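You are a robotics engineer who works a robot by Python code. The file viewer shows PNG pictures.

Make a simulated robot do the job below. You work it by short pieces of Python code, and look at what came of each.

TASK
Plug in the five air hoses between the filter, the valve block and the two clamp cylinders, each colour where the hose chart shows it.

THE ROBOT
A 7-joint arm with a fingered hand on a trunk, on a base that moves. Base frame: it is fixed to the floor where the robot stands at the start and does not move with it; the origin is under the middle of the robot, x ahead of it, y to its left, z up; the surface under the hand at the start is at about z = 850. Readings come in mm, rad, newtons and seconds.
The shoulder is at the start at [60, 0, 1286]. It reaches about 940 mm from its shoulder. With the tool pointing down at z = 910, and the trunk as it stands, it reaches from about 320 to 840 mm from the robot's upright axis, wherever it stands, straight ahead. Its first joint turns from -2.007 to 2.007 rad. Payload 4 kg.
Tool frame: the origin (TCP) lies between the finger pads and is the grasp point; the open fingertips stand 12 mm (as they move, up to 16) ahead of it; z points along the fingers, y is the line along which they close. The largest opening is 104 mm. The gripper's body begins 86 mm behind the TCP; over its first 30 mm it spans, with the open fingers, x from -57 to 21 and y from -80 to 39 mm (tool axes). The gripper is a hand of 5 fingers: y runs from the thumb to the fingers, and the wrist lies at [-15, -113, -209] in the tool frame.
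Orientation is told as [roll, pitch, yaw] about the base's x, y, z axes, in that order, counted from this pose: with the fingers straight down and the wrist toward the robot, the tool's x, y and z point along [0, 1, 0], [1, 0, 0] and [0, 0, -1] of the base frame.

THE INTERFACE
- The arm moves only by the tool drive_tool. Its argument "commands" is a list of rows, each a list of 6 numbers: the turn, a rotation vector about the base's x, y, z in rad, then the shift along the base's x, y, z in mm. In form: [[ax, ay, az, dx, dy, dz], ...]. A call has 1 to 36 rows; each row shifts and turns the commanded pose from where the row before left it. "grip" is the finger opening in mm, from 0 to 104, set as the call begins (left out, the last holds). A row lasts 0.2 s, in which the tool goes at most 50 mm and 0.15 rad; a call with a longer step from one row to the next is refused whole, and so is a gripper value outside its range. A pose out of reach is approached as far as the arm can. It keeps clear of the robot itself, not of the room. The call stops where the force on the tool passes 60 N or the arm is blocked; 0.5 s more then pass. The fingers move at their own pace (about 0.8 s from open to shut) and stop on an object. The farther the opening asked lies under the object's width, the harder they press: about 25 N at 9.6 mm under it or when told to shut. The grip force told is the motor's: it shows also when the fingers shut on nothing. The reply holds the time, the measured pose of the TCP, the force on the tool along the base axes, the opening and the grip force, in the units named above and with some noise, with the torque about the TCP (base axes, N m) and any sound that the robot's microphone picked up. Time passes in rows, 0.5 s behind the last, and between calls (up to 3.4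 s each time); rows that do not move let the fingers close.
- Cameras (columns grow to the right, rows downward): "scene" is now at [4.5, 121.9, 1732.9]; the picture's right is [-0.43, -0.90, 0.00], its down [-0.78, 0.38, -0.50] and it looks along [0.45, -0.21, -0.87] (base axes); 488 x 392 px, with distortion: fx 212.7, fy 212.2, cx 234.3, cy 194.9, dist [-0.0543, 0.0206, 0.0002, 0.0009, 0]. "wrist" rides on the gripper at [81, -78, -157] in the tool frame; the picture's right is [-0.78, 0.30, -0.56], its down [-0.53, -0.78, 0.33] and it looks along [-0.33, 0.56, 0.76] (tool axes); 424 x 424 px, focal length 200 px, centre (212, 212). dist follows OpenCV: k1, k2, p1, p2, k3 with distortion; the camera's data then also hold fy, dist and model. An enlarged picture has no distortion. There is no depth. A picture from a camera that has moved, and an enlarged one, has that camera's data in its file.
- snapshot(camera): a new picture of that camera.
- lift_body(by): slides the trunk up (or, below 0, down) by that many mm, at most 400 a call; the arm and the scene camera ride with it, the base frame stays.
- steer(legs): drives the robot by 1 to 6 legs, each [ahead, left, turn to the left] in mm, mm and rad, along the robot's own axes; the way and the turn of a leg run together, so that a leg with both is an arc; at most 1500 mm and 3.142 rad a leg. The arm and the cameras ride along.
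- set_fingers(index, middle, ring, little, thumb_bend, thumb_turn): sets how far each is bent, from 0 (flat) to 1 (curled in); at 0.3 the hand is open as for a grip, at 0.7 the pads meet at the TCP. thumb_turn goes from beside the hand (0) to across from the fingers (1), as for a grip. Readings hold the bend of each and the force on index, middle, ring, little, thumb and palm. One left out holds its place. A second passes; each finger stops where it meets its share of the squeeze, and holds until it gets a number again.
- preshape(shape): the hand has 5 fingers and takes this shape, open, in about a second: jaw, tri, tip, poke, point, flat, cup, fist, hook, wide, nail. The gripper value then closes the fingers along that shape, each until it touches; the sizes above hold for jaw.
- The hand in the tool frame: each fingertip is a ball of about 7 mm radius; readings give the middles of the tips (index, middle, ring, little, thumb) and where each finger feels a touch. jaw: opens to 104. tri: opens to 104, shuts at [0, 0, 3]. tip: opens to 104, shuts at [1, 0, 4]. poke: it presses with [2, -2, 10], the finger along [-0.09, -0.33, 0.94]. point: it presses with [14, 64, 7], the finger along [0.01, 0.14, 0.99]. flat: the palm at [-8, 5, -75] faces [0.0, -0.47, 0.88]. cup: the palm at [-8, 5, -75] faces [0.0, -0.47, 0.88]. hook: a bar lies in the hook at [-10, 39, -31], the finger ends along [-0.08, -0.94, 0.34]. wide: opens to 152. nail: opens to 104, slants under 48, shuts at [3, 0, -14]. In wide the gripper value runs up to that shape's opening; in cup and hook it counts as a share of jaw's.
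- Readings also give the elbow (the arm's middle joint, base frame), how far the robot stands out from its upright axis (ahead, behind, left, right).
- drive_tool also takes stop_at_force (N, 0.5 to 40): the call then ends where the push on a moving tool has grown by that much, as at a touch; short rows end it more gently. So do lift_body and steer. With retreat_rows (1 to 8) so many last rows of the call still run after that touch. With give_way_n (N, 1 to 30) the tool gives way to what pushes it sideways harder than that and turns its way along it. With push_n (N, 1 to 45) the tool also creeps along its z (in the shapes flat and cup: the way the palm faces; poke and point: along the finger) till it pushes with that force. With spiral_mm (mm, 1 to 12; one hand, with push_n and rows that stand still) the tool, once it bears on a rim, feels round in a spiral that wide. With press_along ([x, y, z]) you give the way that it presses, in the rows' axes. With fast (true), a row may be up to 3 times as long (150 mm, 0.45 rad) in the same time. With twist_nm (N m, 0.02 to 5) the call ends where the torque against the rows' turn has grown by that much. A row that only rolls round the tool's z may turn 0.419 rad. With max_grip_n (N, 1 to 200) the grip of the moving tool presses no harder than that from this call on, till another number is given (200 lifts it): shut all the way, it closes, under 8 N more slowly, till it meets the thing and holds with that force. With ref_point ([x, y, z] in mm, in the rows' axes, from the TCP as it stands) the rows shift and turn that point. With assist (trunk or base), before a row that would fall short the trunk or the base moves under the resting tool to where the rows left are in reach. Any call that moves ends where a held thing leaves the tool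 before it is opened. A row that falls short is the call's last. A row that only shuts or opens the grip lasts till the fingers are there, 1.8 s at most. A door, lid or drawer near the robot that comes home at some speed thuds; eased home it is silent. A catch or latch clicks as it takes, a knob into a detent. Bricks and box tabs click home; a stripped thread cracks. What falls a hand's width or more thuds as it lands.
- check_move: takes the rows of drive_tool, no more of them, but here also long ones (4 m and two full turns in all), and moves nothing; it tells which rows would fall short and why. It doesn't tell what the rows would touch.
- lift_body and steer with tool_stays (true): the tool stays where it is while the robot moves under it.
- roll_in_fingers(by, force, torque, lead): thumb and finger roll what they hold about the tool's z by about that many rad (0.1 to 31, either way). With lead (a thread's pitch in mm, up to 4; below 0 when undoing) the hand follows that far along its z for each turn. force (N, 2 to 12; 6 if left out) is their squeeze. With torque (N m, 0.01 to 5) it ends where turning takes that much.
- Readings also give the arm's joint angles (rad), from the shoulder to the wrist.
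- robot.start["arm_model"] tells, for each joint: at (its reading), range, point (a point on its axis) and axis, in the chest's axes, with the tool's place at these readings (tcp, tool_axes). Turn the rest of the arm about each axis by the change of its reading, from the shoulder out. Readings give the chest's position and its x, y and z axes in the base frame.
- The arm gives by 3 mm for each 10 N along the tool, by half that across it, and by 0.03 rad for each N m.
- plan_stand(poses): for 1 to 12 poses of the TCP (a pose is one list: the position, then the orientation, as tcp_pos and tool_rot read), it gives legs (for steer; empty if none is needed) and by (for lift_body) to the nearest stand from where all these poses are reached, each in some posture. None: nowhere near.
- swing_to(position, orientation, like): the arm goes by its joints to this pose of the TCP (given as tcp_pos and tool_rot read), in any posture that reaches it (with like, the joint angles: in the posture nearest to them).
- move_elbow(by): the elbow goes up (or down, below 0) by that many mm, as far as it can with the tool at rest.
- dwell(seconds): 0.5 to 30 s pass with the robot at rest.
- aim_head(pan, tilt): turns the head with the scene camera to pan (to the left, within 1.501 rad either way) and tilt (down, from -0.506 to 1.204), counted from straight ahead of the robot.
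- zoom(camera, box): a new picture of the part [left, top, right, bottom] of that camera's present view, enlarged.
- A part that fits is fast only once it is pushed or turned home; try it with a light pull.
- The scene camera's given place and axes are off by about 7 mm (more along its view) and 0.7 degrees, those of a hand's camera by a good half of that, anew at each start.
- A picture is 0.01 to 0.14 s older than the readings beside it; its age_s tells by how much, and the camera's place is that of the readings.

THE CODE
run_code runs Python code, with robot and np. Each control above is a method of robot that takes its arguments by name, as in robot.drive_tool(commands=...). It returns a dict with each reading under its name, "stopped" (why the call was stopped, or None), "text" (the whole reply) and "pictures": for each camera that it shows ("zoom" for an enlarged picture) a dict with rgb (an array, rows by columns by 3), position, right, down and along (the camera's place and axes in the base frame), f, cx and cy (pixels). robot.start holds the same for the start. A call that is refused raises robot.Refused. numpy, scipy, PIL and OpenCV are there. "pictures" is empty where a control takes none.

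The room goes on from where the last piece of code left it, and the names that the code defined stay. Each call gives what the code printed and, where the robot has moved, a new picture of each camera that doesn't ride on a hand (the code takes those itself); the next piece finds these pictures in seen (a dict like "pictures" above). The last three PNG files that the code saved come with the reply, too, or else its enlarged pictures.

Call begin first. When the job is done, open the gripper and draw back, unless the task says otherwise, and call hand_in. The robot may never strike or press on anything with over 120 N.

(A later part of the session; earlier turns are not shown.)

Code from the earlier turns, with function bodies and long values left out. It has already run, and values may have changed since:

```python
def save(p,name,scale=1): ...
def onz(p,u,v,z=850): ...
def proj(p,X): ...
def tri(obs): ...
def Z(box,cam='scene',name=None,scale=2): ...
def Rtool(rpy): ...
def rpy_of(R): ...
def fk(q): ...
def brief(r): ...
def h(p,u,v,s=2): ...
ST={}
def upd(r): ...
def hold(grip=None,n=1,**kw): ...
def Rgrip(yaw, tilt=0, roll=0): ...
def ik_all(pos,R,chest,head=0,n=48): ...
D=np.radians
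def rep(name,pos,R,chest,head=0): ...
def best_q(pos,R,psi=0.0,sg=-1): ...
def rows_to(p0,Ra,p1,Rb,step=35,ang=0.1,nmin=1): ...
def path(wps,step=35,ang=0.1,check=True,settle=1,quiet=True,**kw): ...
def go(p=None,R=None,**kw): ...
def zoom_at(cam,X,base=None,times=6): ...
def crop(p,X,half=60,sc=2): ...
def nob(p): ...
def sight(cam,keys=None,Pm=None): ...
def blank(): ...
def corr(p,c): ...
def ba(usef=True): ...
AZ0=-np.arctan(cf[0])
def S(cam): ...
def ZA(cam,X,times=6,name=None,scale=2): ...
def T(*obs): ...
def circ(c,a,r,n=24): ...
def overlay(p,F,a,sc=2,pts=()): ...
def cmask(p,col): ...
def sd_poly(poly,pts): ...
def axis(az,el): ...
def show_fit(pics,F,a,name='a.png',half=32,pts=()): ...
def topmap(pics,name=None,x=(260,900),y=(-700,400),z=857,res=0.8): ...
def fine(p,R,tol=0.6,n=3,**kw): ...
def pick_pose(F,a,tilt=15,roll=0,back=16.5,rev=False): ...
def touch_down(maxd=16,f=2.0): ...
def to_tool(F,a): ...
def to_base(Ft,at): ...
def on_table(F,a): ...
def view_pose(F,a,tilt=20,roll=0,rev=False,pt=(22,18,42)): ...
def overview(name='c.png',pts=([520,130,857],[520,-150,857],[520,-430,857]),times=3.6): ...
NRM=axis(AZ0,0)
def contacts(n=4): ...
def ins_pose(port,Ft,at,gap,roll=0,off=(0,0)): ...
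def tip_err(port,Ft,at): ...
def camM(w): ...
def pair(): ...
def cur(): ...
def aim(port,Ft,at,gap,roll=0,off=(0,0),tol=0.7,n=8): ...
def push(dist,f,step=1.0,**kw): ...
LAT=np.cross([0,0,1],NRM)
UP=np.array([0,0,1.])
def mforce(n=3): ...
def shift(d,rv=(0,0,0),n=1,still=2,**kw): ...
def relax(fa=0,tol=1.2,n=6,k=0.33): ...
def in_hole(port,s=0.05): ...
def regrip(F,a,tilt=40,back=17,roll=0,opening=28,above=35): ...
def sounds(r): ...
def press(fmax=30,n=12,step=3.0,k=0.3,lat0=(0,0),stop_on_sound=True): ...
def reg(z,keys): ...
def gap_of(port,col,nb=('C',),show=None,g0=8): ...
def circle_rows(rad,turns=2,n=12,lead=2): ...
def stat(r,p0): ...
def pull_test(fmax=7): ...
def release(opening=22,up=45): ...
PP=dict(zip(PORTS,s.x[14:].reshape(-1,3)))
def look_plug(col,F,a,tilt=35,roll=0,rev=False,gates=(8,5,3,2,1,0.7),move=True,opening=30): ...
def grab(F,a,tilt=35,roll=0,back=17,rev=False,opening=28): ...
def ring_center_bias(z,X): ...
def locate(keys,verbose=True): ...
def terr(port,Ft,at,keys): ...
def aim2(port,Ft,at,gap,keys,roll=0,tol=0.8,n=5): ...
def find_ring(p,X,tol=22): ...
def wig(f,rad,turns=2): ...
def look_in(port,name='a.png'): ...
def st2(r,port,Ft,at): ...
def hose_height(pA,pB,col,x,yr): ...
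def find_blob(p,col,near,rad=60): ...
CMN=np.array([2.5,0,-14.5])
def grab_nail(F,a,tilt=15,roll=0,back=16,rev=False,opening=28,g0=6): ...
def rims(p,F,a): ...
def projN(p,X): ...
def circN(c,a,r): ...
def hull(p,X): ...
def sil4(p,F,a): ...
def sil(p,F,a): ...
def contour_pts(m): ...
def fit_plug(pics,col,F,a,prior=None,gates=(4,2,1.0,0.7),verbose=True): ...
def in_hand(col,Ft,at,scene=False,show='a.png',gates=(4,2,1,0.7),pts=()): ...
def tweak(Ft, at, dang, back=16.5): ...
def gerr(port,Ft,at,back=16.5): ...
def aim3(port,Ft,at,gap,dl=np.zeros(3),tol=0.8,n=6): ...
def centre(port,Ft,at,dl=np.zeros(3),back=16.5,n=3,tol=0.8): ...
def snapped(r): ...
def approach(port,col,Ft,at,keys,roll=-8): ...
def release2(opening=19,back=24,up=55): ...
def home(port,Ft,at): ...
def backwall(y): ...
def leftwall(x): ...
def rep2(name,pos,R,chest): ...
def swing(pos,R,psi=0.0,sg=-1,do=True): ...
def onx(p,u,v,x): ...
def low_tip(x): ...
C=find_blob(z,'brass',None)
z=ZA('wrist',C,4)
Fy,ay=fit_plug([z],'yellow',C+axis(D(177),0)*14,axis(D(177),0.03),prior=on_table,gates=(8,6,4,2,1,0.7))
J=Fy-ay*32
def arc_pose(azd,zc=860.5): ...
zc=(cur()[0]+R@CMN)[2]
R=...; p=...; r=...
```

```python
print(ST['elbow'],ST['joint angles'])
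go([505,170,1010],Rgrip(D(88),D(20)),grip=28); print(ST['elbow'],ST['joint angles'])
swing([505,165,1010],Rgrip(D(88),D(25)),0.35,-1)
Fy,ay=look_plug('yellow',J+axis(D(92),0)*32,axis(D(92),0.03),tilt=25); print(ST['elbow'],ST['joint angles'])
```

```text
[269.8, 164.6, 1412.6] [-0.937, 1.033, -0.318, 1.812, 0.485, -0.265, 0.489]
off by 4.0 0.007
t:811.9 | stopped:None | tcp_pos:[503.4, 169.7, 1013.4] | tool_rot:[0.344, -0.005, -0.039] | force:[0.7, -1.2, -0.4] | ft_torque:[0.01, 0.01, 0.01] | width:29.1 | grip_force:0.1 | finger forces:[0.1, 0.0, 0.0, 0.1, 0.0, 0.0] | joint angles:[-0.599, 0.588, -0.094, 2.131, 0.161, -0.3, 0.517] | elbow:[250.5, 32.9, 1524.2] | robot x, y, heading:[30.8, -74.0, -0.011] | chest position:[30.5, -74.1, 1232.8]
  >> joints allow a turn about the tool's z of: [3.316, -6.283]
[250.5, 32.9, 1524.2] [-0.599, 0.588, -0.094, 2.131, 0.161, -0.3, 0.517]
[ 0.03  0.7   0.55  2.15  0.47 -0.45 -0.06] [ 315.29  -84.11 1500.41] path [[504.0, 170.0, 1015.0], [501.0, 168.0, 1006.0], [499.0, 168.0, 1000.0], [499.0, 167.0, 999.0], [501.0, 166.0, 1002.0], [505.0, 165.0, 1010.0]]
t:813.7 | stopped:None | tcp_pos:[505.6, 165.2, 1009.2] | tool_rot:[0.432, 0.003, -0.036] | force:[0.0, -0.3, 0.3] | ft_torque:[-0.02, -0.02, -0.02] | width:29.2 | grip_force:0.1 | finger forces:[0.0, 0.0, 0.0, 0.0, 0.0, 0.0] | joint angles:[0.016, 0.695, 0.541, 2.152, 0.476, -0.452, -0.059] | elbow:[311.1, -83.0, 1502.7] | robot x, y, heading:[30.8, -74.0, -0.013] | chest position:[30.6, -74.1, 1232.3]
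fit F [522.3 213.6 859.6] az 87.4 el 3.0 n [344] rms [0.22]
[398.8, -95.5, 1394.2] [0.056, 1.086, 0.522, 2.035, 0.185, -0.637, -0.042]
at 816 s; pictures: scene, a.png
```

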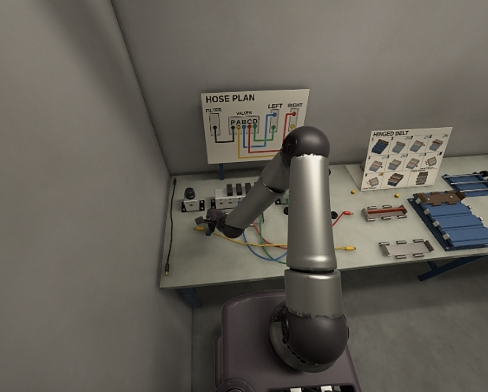

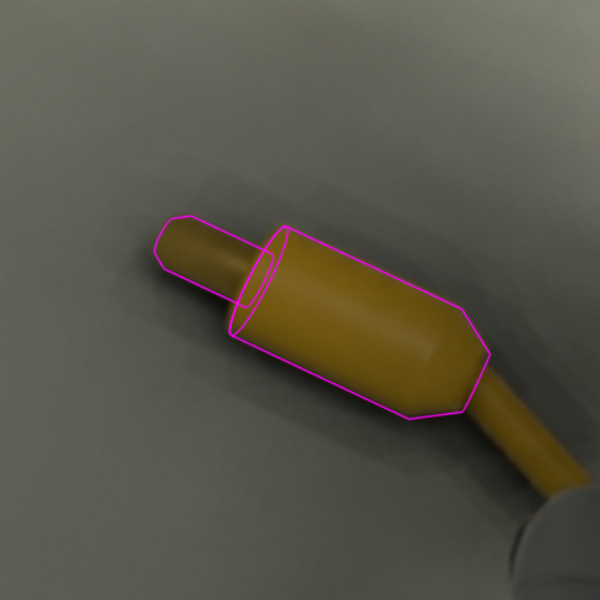

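```python
Ft,at=grab_nail(Fy,ay,tilt=23,opening=26)
r=hold(0,5,max_grip_n=200); print(r['width'],r['grip_force'],r.get('touch'),r['stopped'])
Ft,at=in_hand('yellow',Ft,at,show='b.png')
r=path([([505,195,915],Rgrip(D(75),D(23))),([450,150,990],Rgrip(D(35),D(23))),([470,80,1000],Rgrip(D(10),D(23))),([555,60,910],Rgrip(AZ0,D(23),D(-8)))],step=18,ang=0.08,settle=2); brief(r)
Ft,at=in_hand('yellow',Ft,at)
ZA('scene',[480,-200,857],1.8,'c.png')
```

```text
touch z [521.8, 200.5, 844.9] mid z 858.2680058674368 [None, [-8.9, 1.6, -22.9], None, None, None] True
closed [521.5, 200.2, 844.4] 10.1 6.5 [[3.4, 8.2, -11.7], None, None, None, [2.4, -9.2, -15.4]] [4.0, 11.3, -13.1] [2.8, -13.7, -14.3]
lifted 9.9 6.1 [[3.6, 6.4, -12.4], None, None, None, [2.6, -9.0, -14.7]] None
8.8 24.9 [[3.6, 6.3, -14.8], None, None, None, [2.7, -9.2, -14.4]] None
fit F [519.5 216.3 871.6] az 87.8 el -2.8 n [620] rms [0.15]
tool F [18.99 -1.2  -8.54] tip [31.56 -1.37 -2.38] pitch 26.1 yaw -0.7 grip back 16.7 axis-mid [ 0.81  0.27 -1.65] contacts [[3.3, 6.6, -13.8], [3.1, -9.2, -14.7]]
off by 4.5 0.009
t:833.3 | stopped:None | tcp_pos:[553.5, 57.6, 910.5] | tool_rot:[0.394, -0.147, -1.533] | force:[-0.4, -0.2, -1.0] | ft_torque:[-0.04, 0.02, -0.01] | width:8.4 | grip_force:25.3 | finger forces:[23.8, 0.1, 0.0, 0.0, 24.0, 0.0] | joint angles:[-0.293, 1.147, 0.464, 1.649, 1.702, -1.325, 0.134] | elbow:[396.5, 11.0, 1375.7] | robot x, y, heading:[30.8, -74.0, -0.013] | chest position:[31.1, -74.1, 1233.0]
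  >> mean force: [0.2, 0.37, -0.25]
  >> touch: [[2.7, 6.4, -14.3], -, -, -, [2.0, -9.2, -14.5]]
  >> joints allow a turn about the tool's z of: [3.84, -6.283]
t:833.3 | stopped:None | tcp_pos:[553.5, 57.6, 910.5] | tool_rot:[0.394, -0.147, -1.533] | force:[-0.4, -0.2, -1.0] | ft_torque:[-0.04, 0.02, -0.01] | width:8.4 | grip_force:25.3 | finger forces:[23.8, 0.1, 0.0, 0.0, 24.0, 0.0] | joint angles:[-0.293, 1.147, 0.464, 1.649, 1.702, -1.325, 0.134] | elbow:[396.5, 11.0, 1375.7] | robot x, y, heading:[30.8, -74.0, -0.013] | chest position:[31.1, -74.1, 1233.0]
  >> mean force: [0.2, 0.37, -0.25]
  >> touch: [[2.7, 6.4, -14.3], -, -, -, [2.0, -9.2, -14.5]]
  >> joints allow a turn about the tool's z of: [3.84, -6.283]
fit F [567.2  60.7 925. ] az 6.9 el -4.7 n [611] rms [0.35]
tool F [17.98 -2.29 -7.76] tip [30.44 -3.53 -1.49] pitch 26.7 yaw -5.1 grip back 17.2 axis-mid [ 0.59  0.32 -1.1 ] contacts [[2.8, 7.1, -13.8], [1.4, -9.3, -14.9]]
at 834 s; pictures: scene, b.png, a.png, c.png
```

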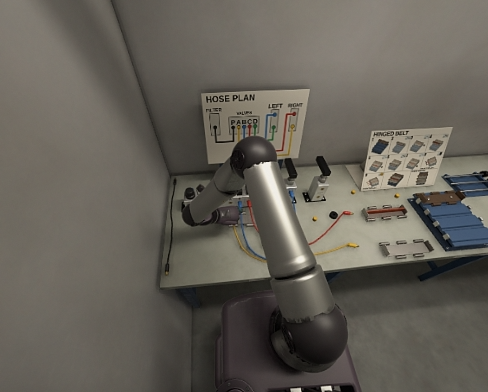

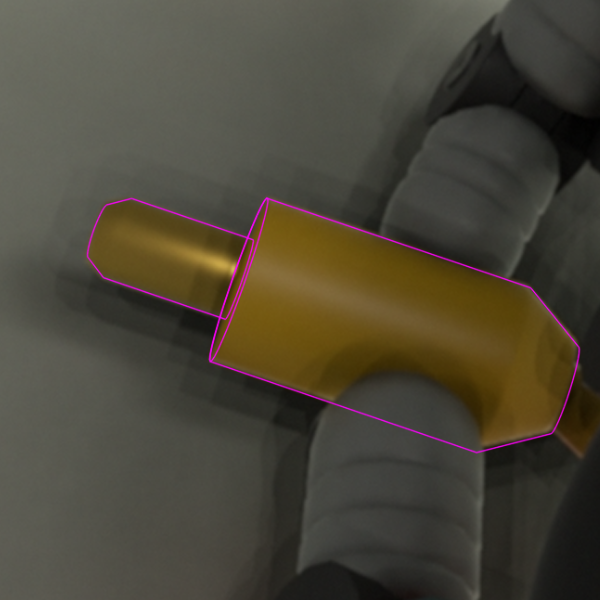

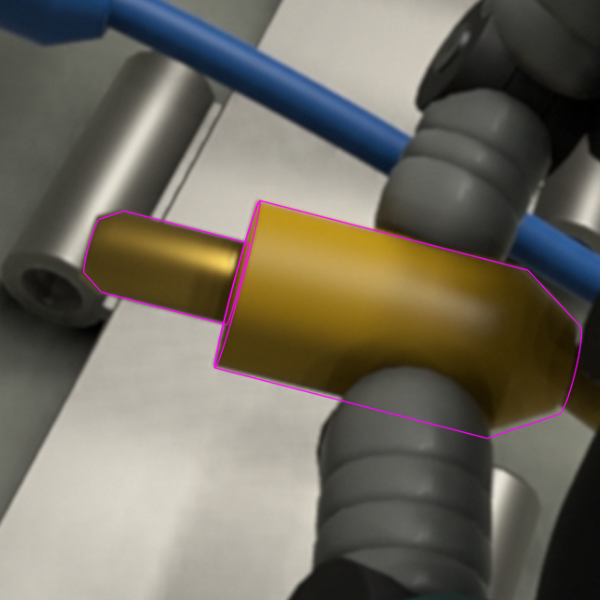

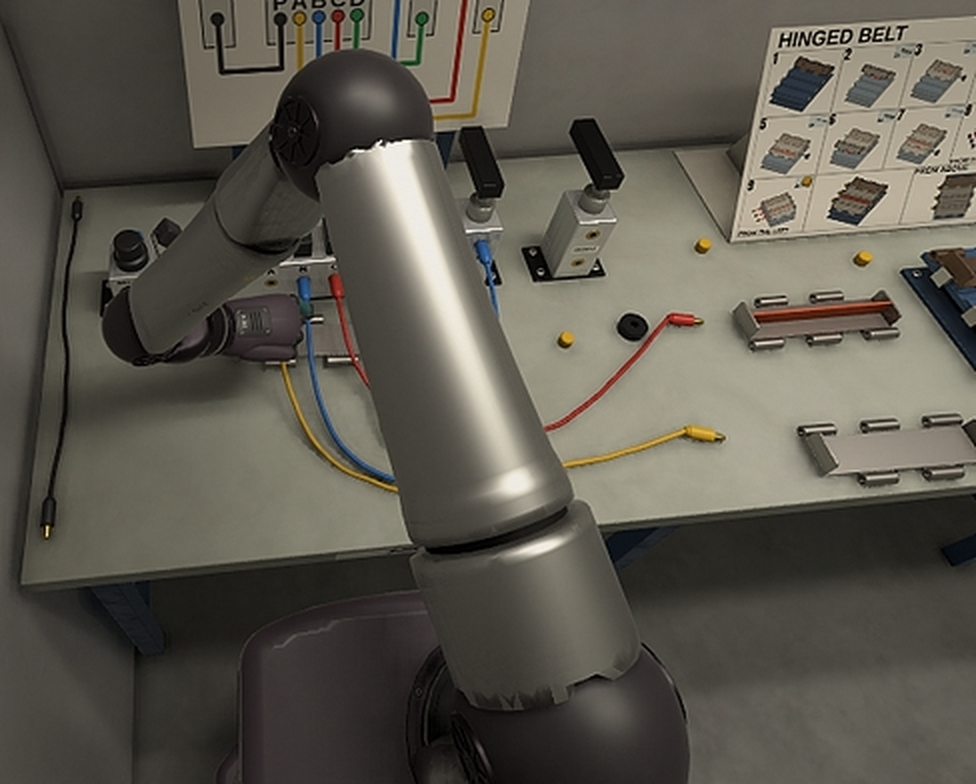

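```python
Ft,at,dl=approach('A','yellow',Ft,at,['A','P'],roll=-8)
```

```text
located ['A', 'P'] [1.53 0.96 0.66] [ 0.2 -0.  -1. ] res 0.13
fit F [596.5  57.4 900.6] az 1.5 el 0.9 n [615] rms [0.28]
tool F [18.86 -1.87 -8.01] tip [31.42 -2.87 -1.9 ] pitch 25.9 yaw -4.1 grip back 17.1 axis-mid [ 0.52  0.34 -1.02] contacts [[4.2, 7.2, -13.8], [1.8, -9.2, -15.1]]
located ['A', 'P'] [0.66 0.6  0.34] [ 0.2 -0.  -1.1] res 0.13
aim3 2 [ 0.74 -0.75 -0.02]
push 11 stop [-1.2, -0.2, -0.5] [0.03, 0.01, 0.03] w 8.3 25.5 [[3.6, 6.2, -13.8], None, None, None, [2.8, -8.7, -15.5]] []
F -1.2 -0.2 -0.5 T [0.03, 0.01, 0.03] tip [-1.42 -1.53  0.41] g 25.5 [3.6, 6.2, -13.8] [2.8, -8.7, -15.5] ["stopped in row 7: the force on the tool changed by as much as was asked; the commanded pose now lies on the row's line, as far along as the tool got"]
dl [1.1  0.78 0.5 ] G [-31.92  -1.43   0.3 ]
at 843 s; pictures: scene, b.png, a.png
```

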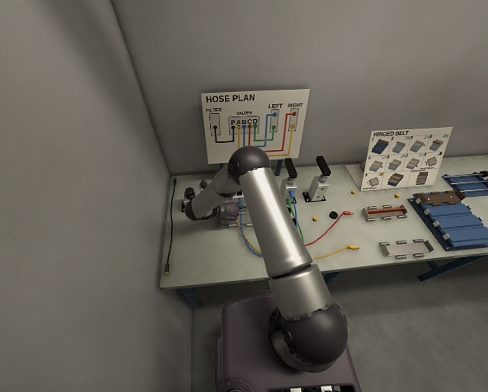

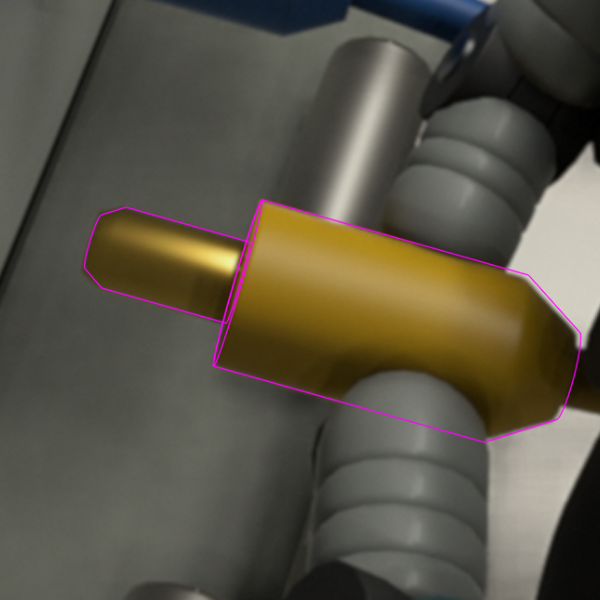

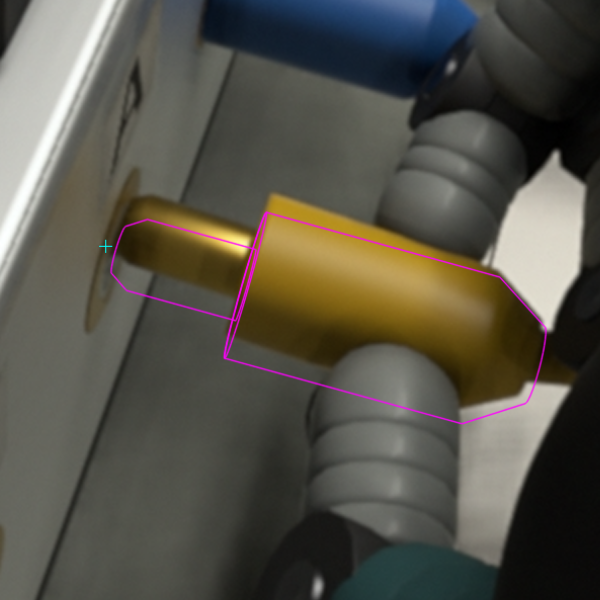

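```python
shift(-NRM*4); shift(LAT*1.7-UP*1.2)
Ft,at=in_hand('yellow',Ft,at,show='b.png',pts=[PP['A']]); dl=locate(['A','P']); print(tip_err('A',Ft,at))
r=push(10,4.0,step=1.0); st2(r,'A',Ft,at); look_in('A')
```

```text
fit F [608.2  56.7 897.6] az -0.3 el 1.3 n [613] rms [0.26]
tool F [19.56 -1.11 -8.11] tip [32.23 -1.53 -2.17] pitch 25.1 yaw -1.7 grip back 17.0 axis-mid [ 0.41  0.35 -0.85] contacts [[4.3, 6.9, -14.0], [3.2, -8.8, -14.9]]
located ['P'] [ 0.32  0.44 -0.1 ] [-0.1  0.  -0. ] res 0.01
[-4.44 -1.74 -2.49]
push 10 stop [-0.5, 0.9, -1.0] [-0.02, -0.01, 0.04] w 8.3 24.9 [[3.5, 6.6, -13.4], None, None, None, [2.8, -9.2, -15.3]] []
F -0.5 0.9 -1.0 T [-0.02, -0.01, 0.04] tip [ 3.44 -0.51 -0.58] g 24.9 [3.5, 6.6, -13.4] [2.8, -9.2, -15.3] ["stopped in row 10: the force on the tool changed by as much as was asked; the commanded pose now lies on the row's line, as far along as the tool got"]
at 848 s; pictures: scene, b.png, a.png
```

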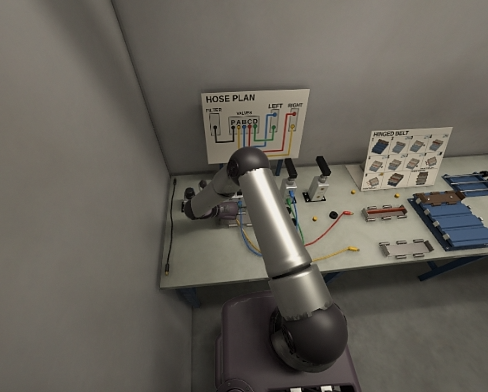

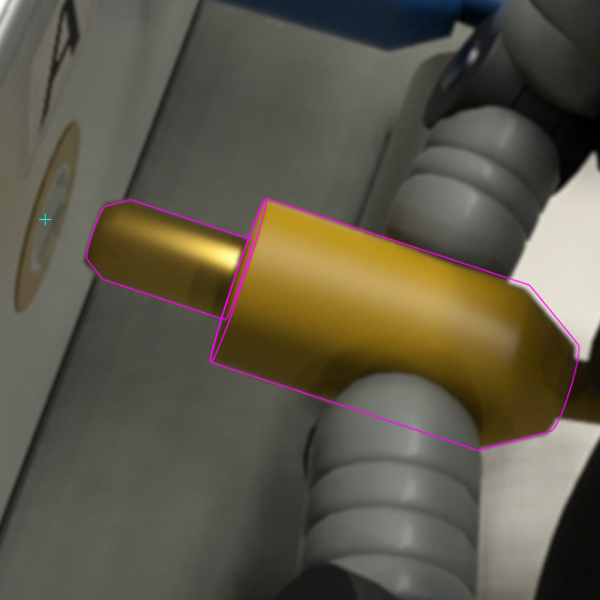

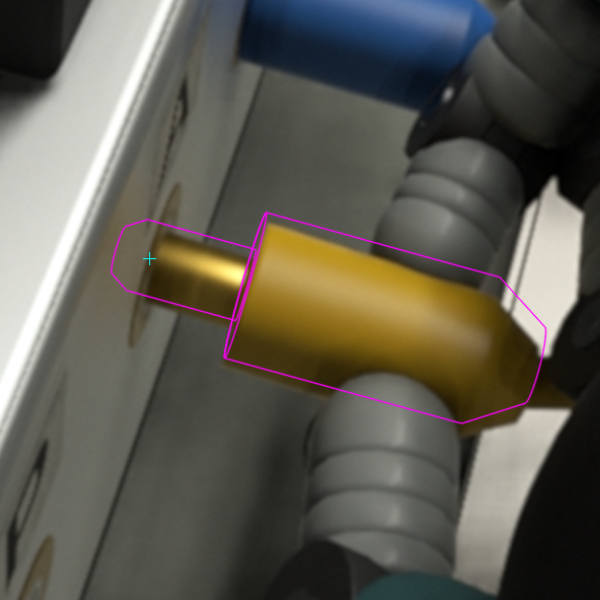

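```python
ok=home('A',Ft,at); print(ok)
if ok:
    pull_test(); release2(opening=19)
    go([540,20,1000],Rgrip(D(20),D(25)),settle=2); print(ST['elbow'])
    ZA('wrist',PP['B']-NRM*15,2.5,'b.png')
```

```text
F -9.5 -0.1 0.9 T [0.06, -0.11, 0.02] tip [ 8.52 -0.4  -0.52] g 24.6 [4.6, 7.4, -14.3] [2.2, -8.8, -15.0] []
F -15.4 -0.5 1.9 T [0.03, -0.22, -0.05] tip [15.84 -0.59 -0.05] g 24.7 [3.6, 6.4, -13.6] [1.8, -8.3, -16.2] ['heard: snap']
True
relaxed [-1.07  0.04  0.01] [0.01, 0.0, 0.06]
pull 9.4 N, moved -0.7 []
relaxed [1.49 0.34 0.05] [-0.01, 0.06, 0.07]
open [0.7, 1.84, 0.69] [3.9, 0.0, 0.0, 0.0, 0.0, 0.0] 17.8
[-0.4, 0.1, -1.0] [0.0, 0.1, 0.0, 0.0, 0.0, 0.0]
[330.7, -63.4, 1486.2]
at 874 s; pictures: scene, a.png, b.png
```

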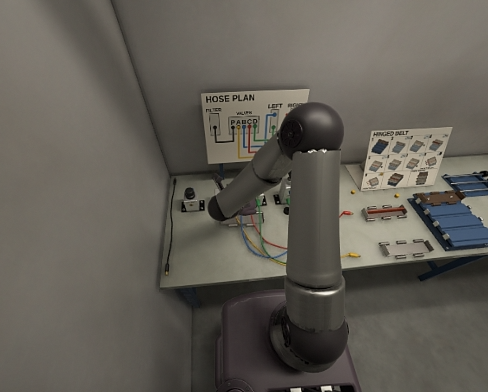

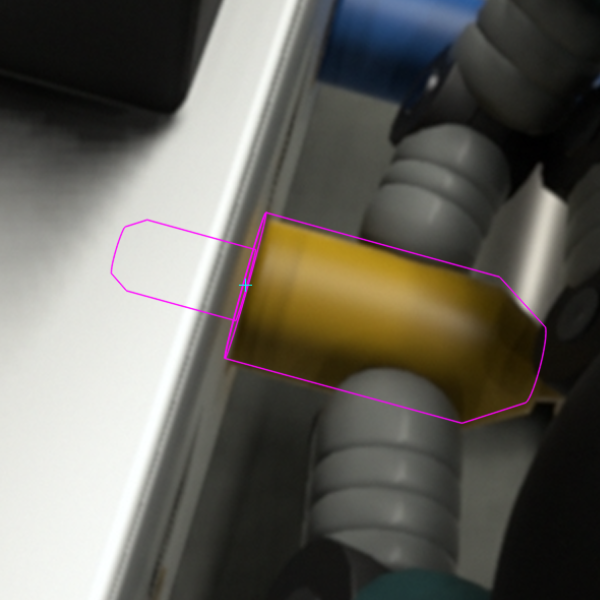

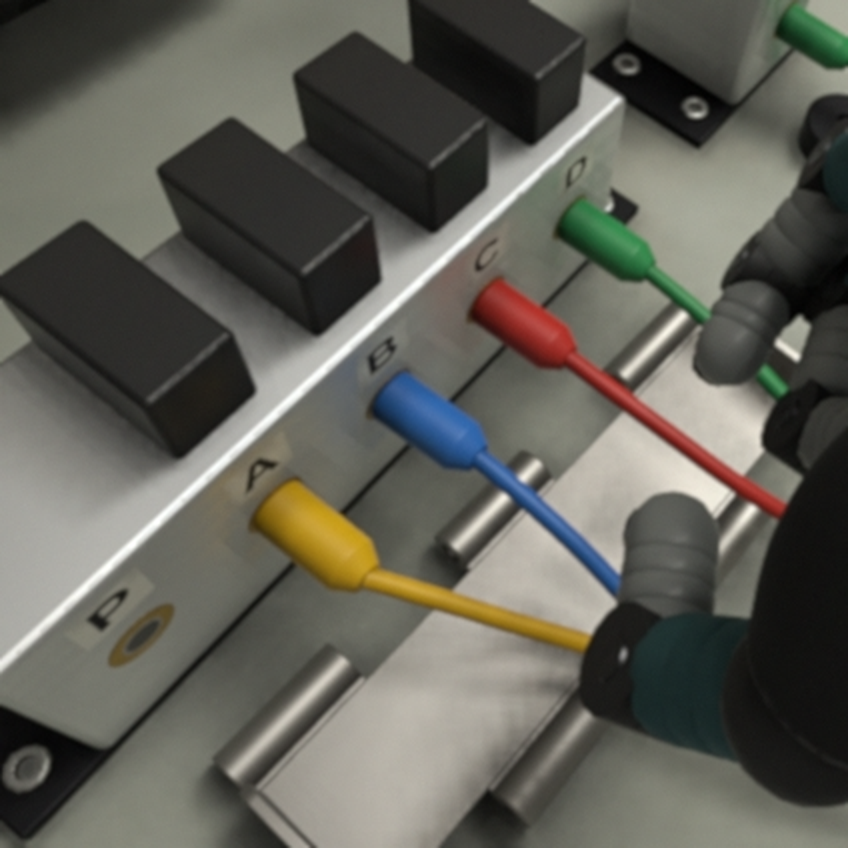

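```python
go([500,0,1060],Rgrip(D(0),D(25)))
r=upd(robot.steer(legs=[[15,-225,0]])); brief(r)
upd(robot.aim_head(pan=-0.15,tilt=0.85))
overview('c.png',pts=([520,50,857],[520,-250,857],[520,-550,857]))
r=path([([470,-350,1010],Rgrip(D(-45),D(25))),([420,-400,960],Rgrip(D(-105),D(25)))],settle=2); brief(r)
z=ZA('wrist',[385,-440,858],2.0); topmap([z],'b.png',x=(290,510),y=(-560,-340),res=0.3)
C=find_blob(z,'brass',None); print(C)
Fy,ay=look_plug('yellow',C+axis(D(-108),0)*14,axis(D(-108),0.03),tilt=25)
```

```text
t:877.6 | stopped:None | tcp_pos:[510.9, -214.7, 1062.8] | tool_rot:[0.438, 0.001, -1.562] | force:[0.0, 0.1, 0.1] | ft_torque:[-0.01, -0.03, -0.03] | width:23.9 | grip_force:0.0 | finger forces:[0.1, 0.1, 0.0, 0.0, 0.0, 0.1] | joint angles:[-0.052, 0.586, 0.609, 2.063, 1.885, -1.187, 0.054] | elbow:[296.6, -290.4, 1523.6] | robot x, y, heading:[44.1, -299.1, 0.0] | chest position:[43.8, -294.3, 1234.0]
t:883.7 | stopped:None | tcp_pos:[419.0, -399.9, 961.5] | tool_rot:[0.435, -0.003, 2.878] | force:[-0.2, 0.1, -0.4] | ft_torque:[0.0, -0.01, 0.04] | width:23.9 | grip_force:0.0 | finger forces:[0.0, 0.0, 0.1, 0.0, 0.0, 0.1] | joint angles:[0.368, 0.956, 0.393, 1.705, 2.639, -1.358, 0.724] | elbow:[371.8, -401.8, 1434.7] | robot x, y, heading:[46.1, -294.1, -0.003] | chest position:[45.1, -297.2, 1232.4]
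  >> mean force: [0.21, -0.09, -0.32]
  >> joints allow a turn about the tool's z of: [2.618, -6.283]
[ 360.01 -436.48  858.5 ]
fit F [ 356.3 -449.4  859. ] az -105.2 el 1.9 n [352] rms [0.21]
at 885 s; pictures: scene, c.png, b.png, a.png
```

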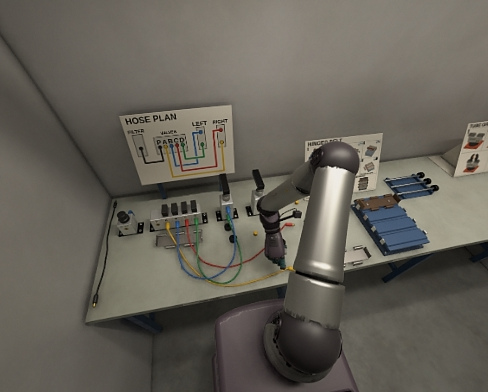

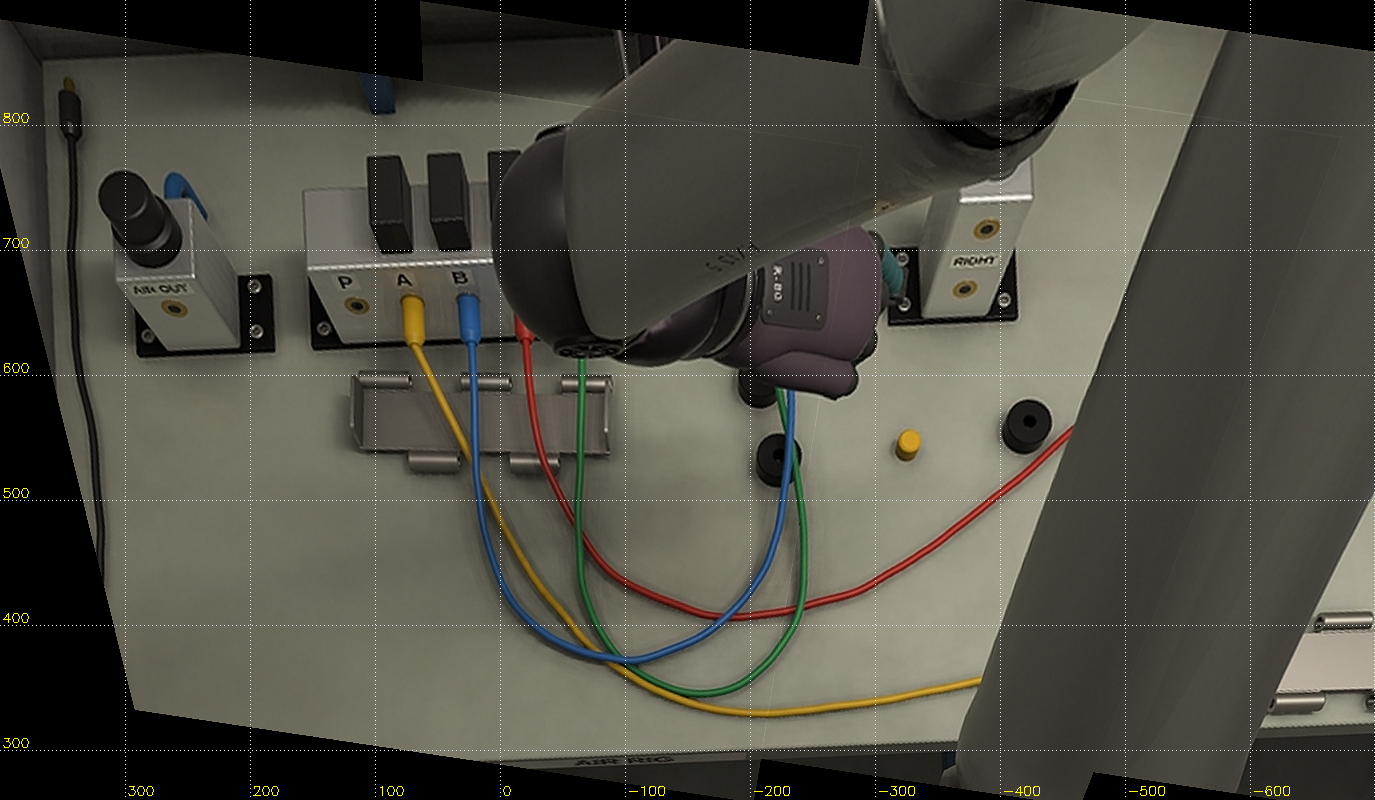

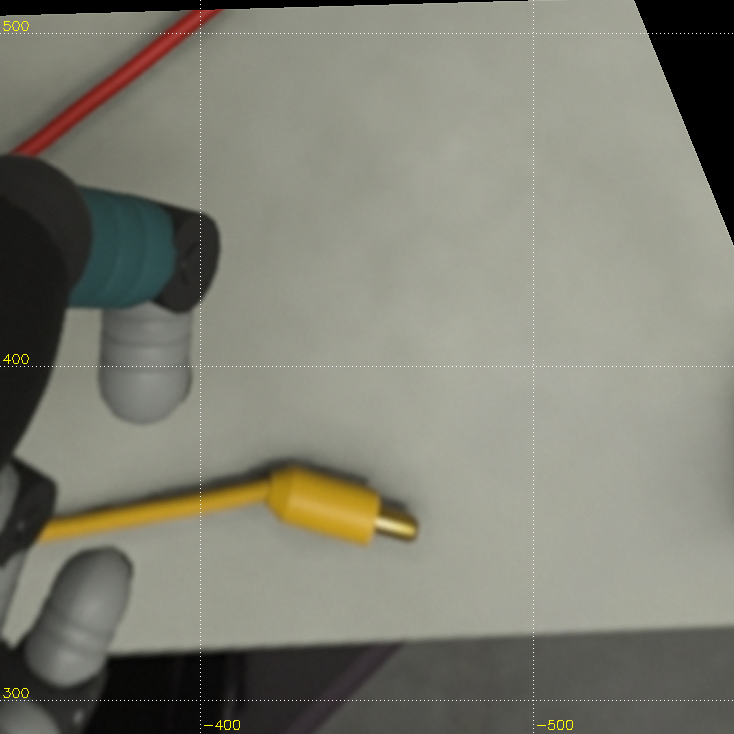

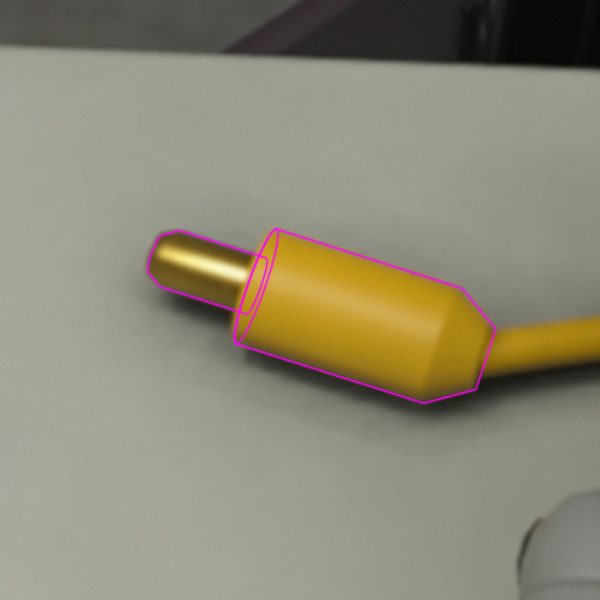

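```python
Ft,at=grab_nail(Fy,ay,tilt=25,opening=26)
r=hold(0,5,max_grip_n=200); print(r['width'],r['grip_force'],r.get('touch'),r['stopped'])
Ft,at=in_hand('yellow',Ft,at)
r=path([([375,-425,930],Rgrip(D(-90),D(25))),([460,-400,1010],Rgrip(D(-45),D(25))),([545,-370,990],Rgrip(D(-10),D(25))),([575,-365,925],Rgrip(AZ0,D(25)))],step=15,ang=0.08,settle=2); brief(r)
ZA('scene',[480,-200,857],2.2,'b.png')
Ft,at=in_hand('yellow',Ft,at)
save(S('wrist'),'c.png',2)
```

```text
touch z [360.3, -438.6, 843.2] mid z 858.3058651929451 [None, [-9.4, 0.9, -23.8], None, None, [-2.7, -24.1, -6.6]] True
closed [360.0, -437.3, 844.1] 9.6 5.9 [[2.8, 8.9, -12.5], None, None, None, [2.7, -9.0, -14.5]] [3.9, 12.1, -13.2] [2.7, -13.6, -14.6]
lifted 9.1 3.4 [[3.9, 7.4, -12.8], None, None, None, [2.9, -8.0, -14.7]] None
8.6 11.0 [[3.4, 7.3, -12.3], None, None, None, [3.3, -8.8, -15.4]] None
fit F [ 357.7 -452.3  871.7] az -105.0 el -0.8 n [632] rms [0.16]
tool F [17.5  -0.77 -8.19] tip [30.13 -0.85 -2.15] pitch 25.5 yaw -0.3 grip back 15.5 axis-mid [ 0.5   0.32 -1.04] contacts [[3.0, 6.9, -12.8], [3.0, -8.9, -14.8]]
t:902.3 | stopped:None | tcp_pos:[575.5, -362.3, 924.5] | tool_rot:[0.433, -0.001, -1.532] | force:[-0.1, -0.4, -0.1] | ft_torque:[0.0, 0.0, 0.02] | width:8.7 | grip_force:11.3 | finger forces:[12.2, 0.0, 0.0, 0.0, 12.2, 0.0] | joint angles:[0.194, 0.96, 0.365, 1.965, 1.307, -0.942, 0.202] | elbow:[383.3, -355.5, 1433.1] | robot x, y, heading:[46.1, -294.1, -0.003] | chest position:[45.2, -296.9, 1232.6]
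  >> mean force: [0.68, 0.11, -0.62]
  >> touch: [[3.9, 7.2, -14.0], -, -, -, [2.8, -8.2, -15.2]]
  >> joints allow a turn about the tool's z of: [4.538, -6.283]
fit F [ 590.4 -363.8  941. ] az 3.9 el 0.7 n [608] rms [0.27]
tool F [17.78 -0.52 -8.49] tip [30.55 -0.9  -2.77] pitch 24.1 yaw -1.6 grip back 15.1 axis-mid [ 0.43  0.34 -0.95] contacts [[4.0, 7.1, -12.7], [3.1, -8.0, -14.8]]
at 904 s; pictures: scene, b.png, a.png, c.png
```

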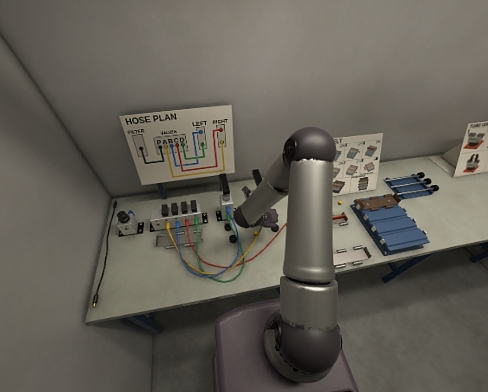

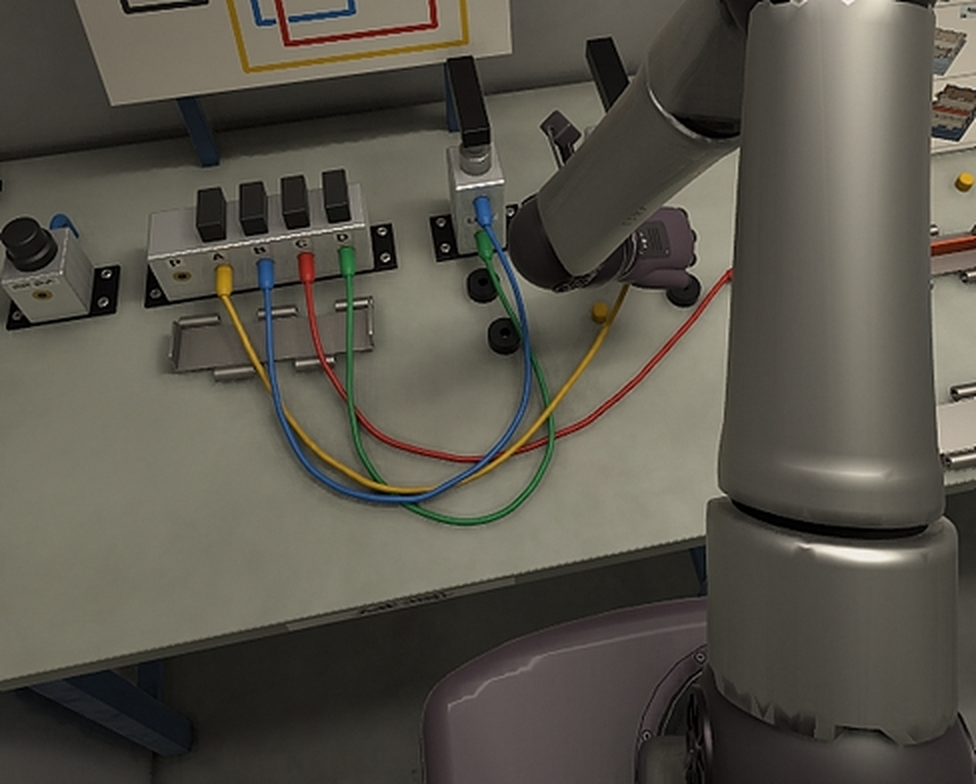

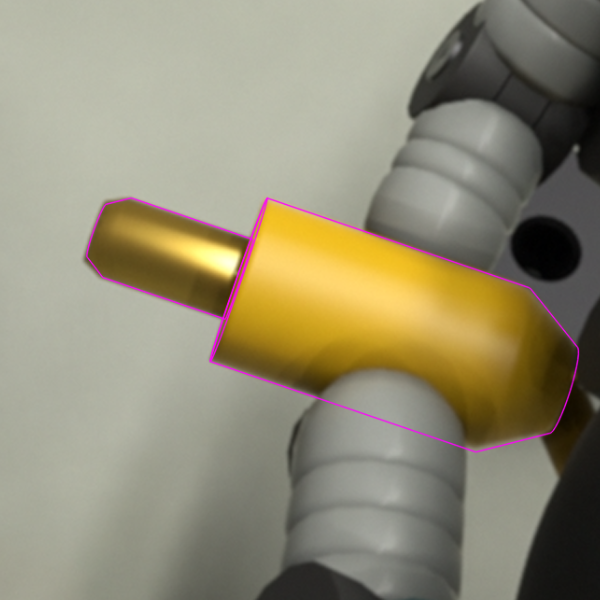

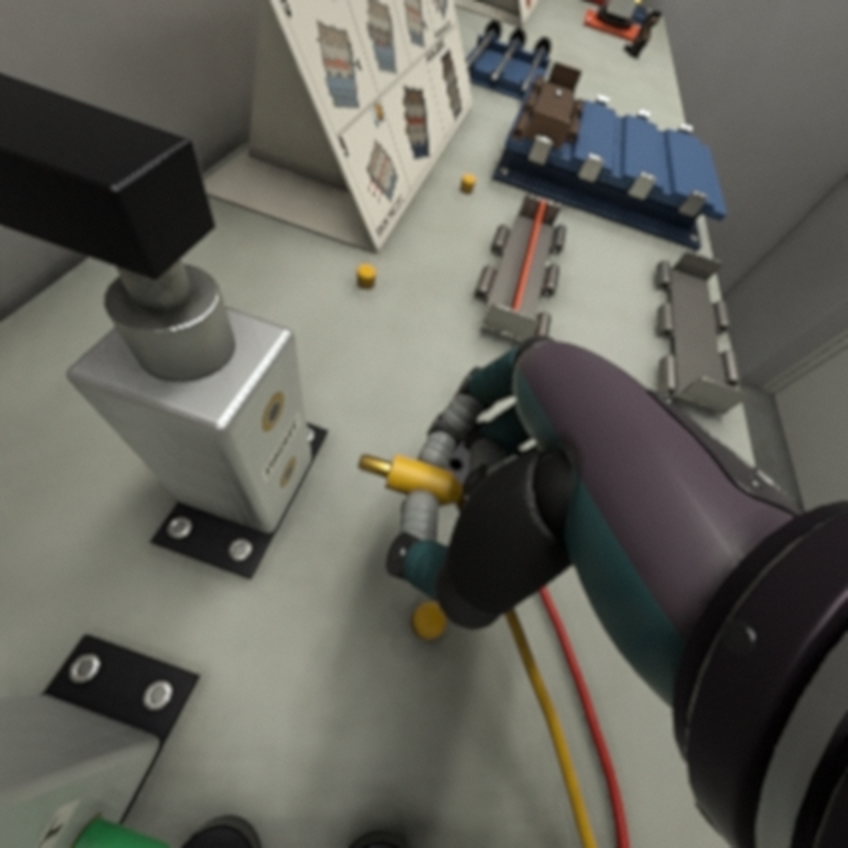

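```python
p,R=ins_pose('RL',Ft,at,24,-3); go(p+[0,0,25],R,step=8,settle=2)
d1=locate(['RL','RU'])
p,R=ins_pose('RL',Ft,at,9,-3); go(p+[0,0,25],R,step=4,settle=1,stop_at_force=3)
save(S('wrist'),'c.png',2)
go(p,R,step=3,settle=2,stop_at_force=3)
Ft,at=in_hand('yellow',Ft,at,pts=[PP['RL']]); d2=locate(['RL','RU'])
z=ZA('scene',[540,-325,860],5,'b.png')
```

```text
off by 4.7 0.004
t:905.2 | stopped:None | tcp_pos:[587.9, -362.7, 903.2] | tool_rot:[0.42, -0.055, -1.559] | force:[0.2, 0.4, -0.3] | ft_torque:[0.03, -0.01, 0.0] | width:8.5 | grip_force:10.9 | finger forces:[10.9, 0.0, 0.0, 0.1, 11.0, 0.0] | joint angles:[0.145, 1.051, 0.344, 1.871, 1.344, -1.004, 0.185] | elbow:[401.0, -347.2, 1408.9] | robot x, y, heading:[46.1, -294.1, -0.003] | chest position:[45.2, -296.8, 1232.6]
  >> mean force: [-0.1, -0.33, -0.4]
  >> touch: [[4.2, 7.2, -12.6], -, -, -, [4.4, -8.5, -15.1]]
  >> joints allow a turn about the tool's z of: [4.538, -6.283]
located ['RL', 'RU'] [ 0.28 -0.14  0.53] [ 0.3  0.  -0. ] res 0.03
off by 4.4 0.008
t:906.7 | stopped:None | tcp_pos:[607.7, -363.0, 900.2] | tool_rot:[0.431, -0.049, -1.56] | force:[-1.4, 0.5, -0.4] | ft_torque:[0.01, -0.01, -0.01] | width:8.5 | grip_force:11.1 | finger forces:[10.8, 0.0, 0.0, 0.0, 11.0, 0.0] | joint angles:[0.147, 1.07, 0.344, 1.806, 1.358, -0.99, 0.143] | elbow:[407.5, -341.9, 1401.9] | robot x, y, heading:[46.1, -294.1, -0.003] | chest position:[45.3, -296.8, 1232.6]
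  >> touch: [[4.1, 6.9, -13.8], -, -, -, [4.1, -8.7, -14.8]]
  >> joints allow a turn about the tool's z of: [4.538, -6.283]
fit F [ 617.8 -363.6  893.4] az 3.1 el -0.8 n [615] rms [0.3]
tool F [18.6  -1.45 -9.23] tip [31.3  -2.04 -3.36] pitch 24.8 yaw -2.4 grip back 14.6 axis-mid [ 0.68  0.4  -1.43] contacts [[5.1, 6.8, -12.9], [4.3, -9.3, -14.9]]
located ['RL', 'RU'] [-1.89  0.15  0.05] [0.2 0.3 0.1] res 0.05
at 910 s; pictures: scene, c.png, a.png, b.png
```

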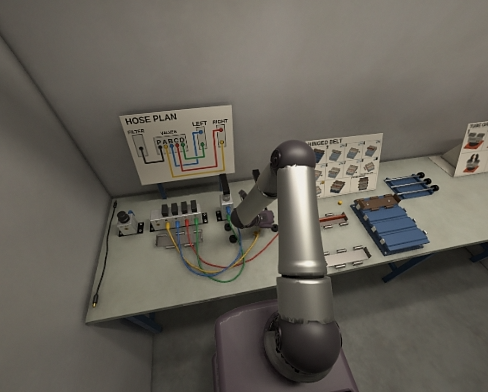

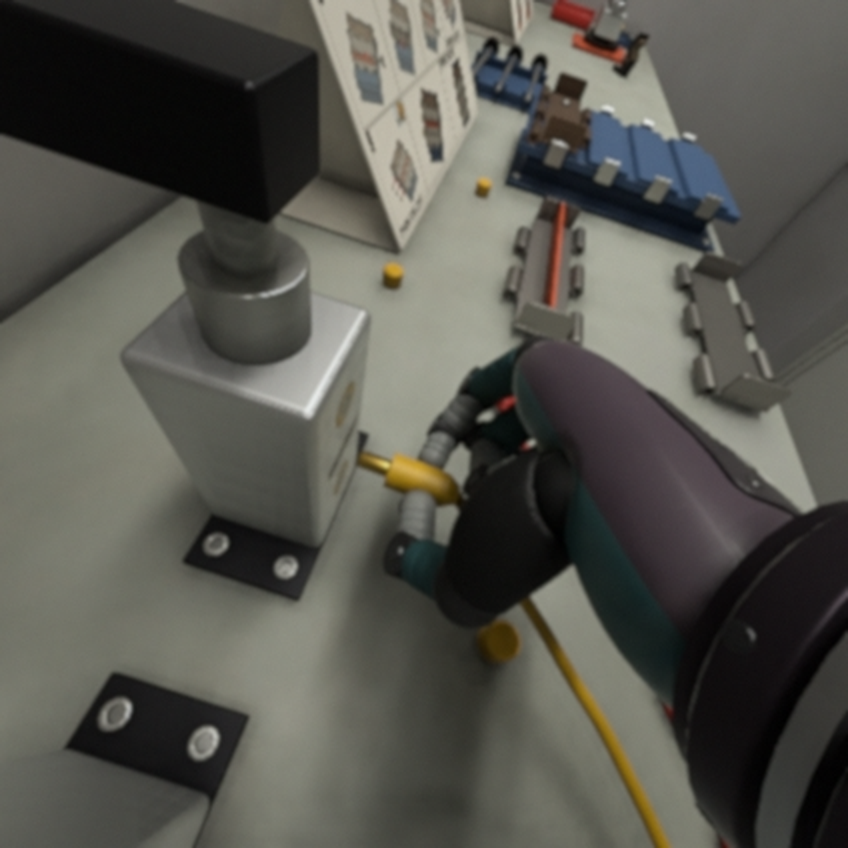

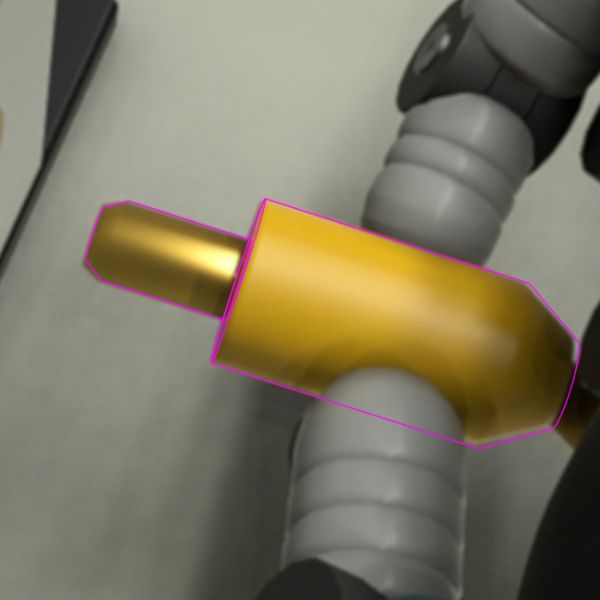

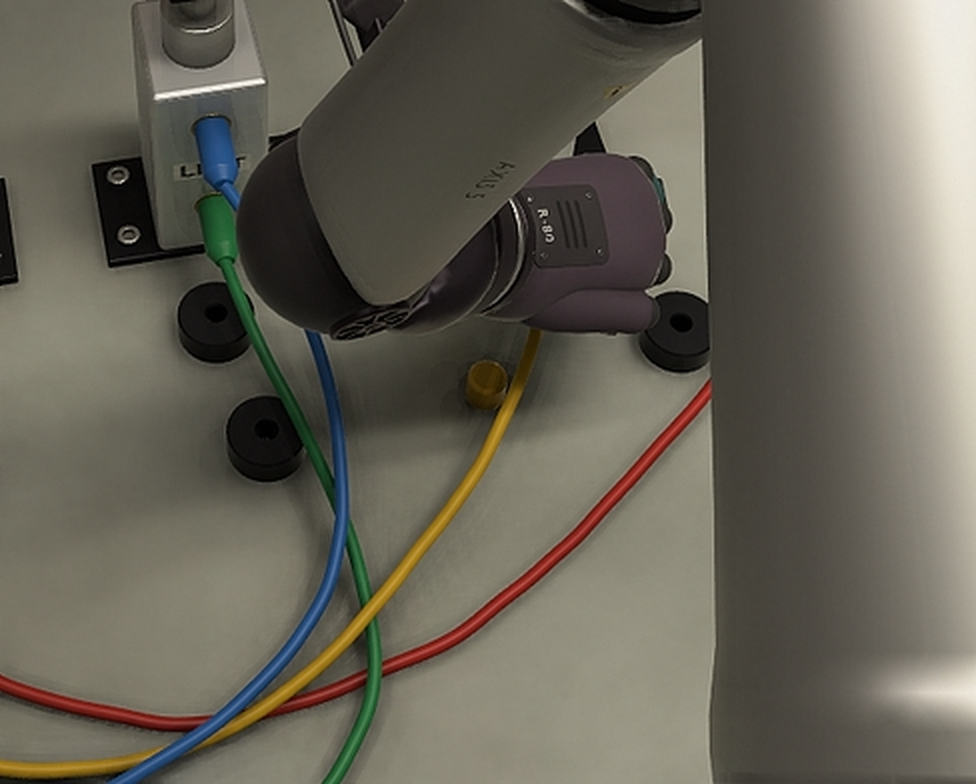

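```python
dl=(d1+d2)/2
aim3('RL',Ft,at,4,dl)
r=push(11,4.0,step=1.0); st2(r,'RL',Ft,at); print('G',gerr('RL',Ft,at)); look_in('RL')
```

```text
aim3 4 [-0.01 -0.47 -0.58]
push 11 free [-3.3, 1.3, -0.7] [0.0, -0.06, 0.03] w 8.3 25.1 [[3.5, 7.3, -13.4], None, None, None, [4.5, -8.1, -14.2]] []
F -3.2 1.4 -0.7 T [0.0, -0.06, 0.03] tip [ 6.51  0.11 -1.87] g 25.1 [3.5, 7.3, -13.4] [4.5, -8.1, -14.2] []
G [-23.98  -0.35  -1.37]
at 917 s; pictures: scene, a.png
```

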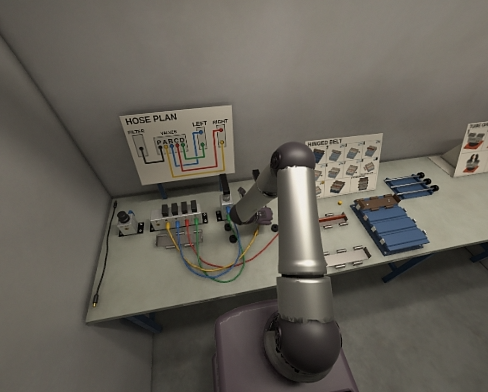

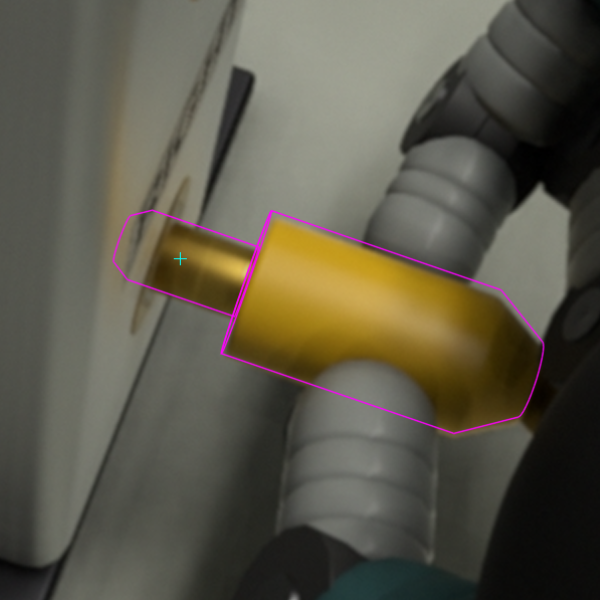

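```python
shift(UP*0.7)
def home(port,Ft,at,lim=19):
    r=wig(10,1.8,1); st2(r,port,Ft,at)
    for i in range(3):
        if snapped(r) or tip_err(port,Ft,at)[0]>lim or r['stopped'] or r['width']<3: break
        r=wig(16,2.8); st2(r,port,Ft,at)
    look_in(port); return snapped(r)
ok=home('RL',Ft,at); print(ok)
if ok:
    pull_test(); release2(opening=21,up=70)
    go([560,-410,990],Rgrip(D(20),D(25)),settle=2)
    ZA('wrist',PP['RL']-NRM*45,2.2,'b.png')
```

```text
F -9.8 0.6 -1.0 T [-0.03, -0.16, 0.02] tip [12.09  0.2  -0.7 ] g 24.9 [1.9, 6.4, -13.0] [3.9, -9.6, -15.1] []
F -16.4 0.2 -1.1 T [-0.02, -0.25, 0.0] tip [17.64 -0.21 -1.68] g 24.7 [2.3, 6.4, -13.8] [2.8, -9.3, -15.1] ['heard: snap']
True
relaxed [-0.7  -0.24  0.02] [-0.07, 0.0, 0.08]
pull 8.0 N, moved -1.5 []
relaxed [-0.77 -0.6  -0.24] [0.04, -0.01, -0.02]
open [-0.48, -0.34, 0.47] [0.0, 1.6, 0.0, 0.0, 0.0, 0.1] 22.0
[0.4, -0.7, -0.3] [0.1, 0.0, 0.0, 0.0, 0.1, 0.1]
at 947 s; pictures: scene, a.png, b.png
```

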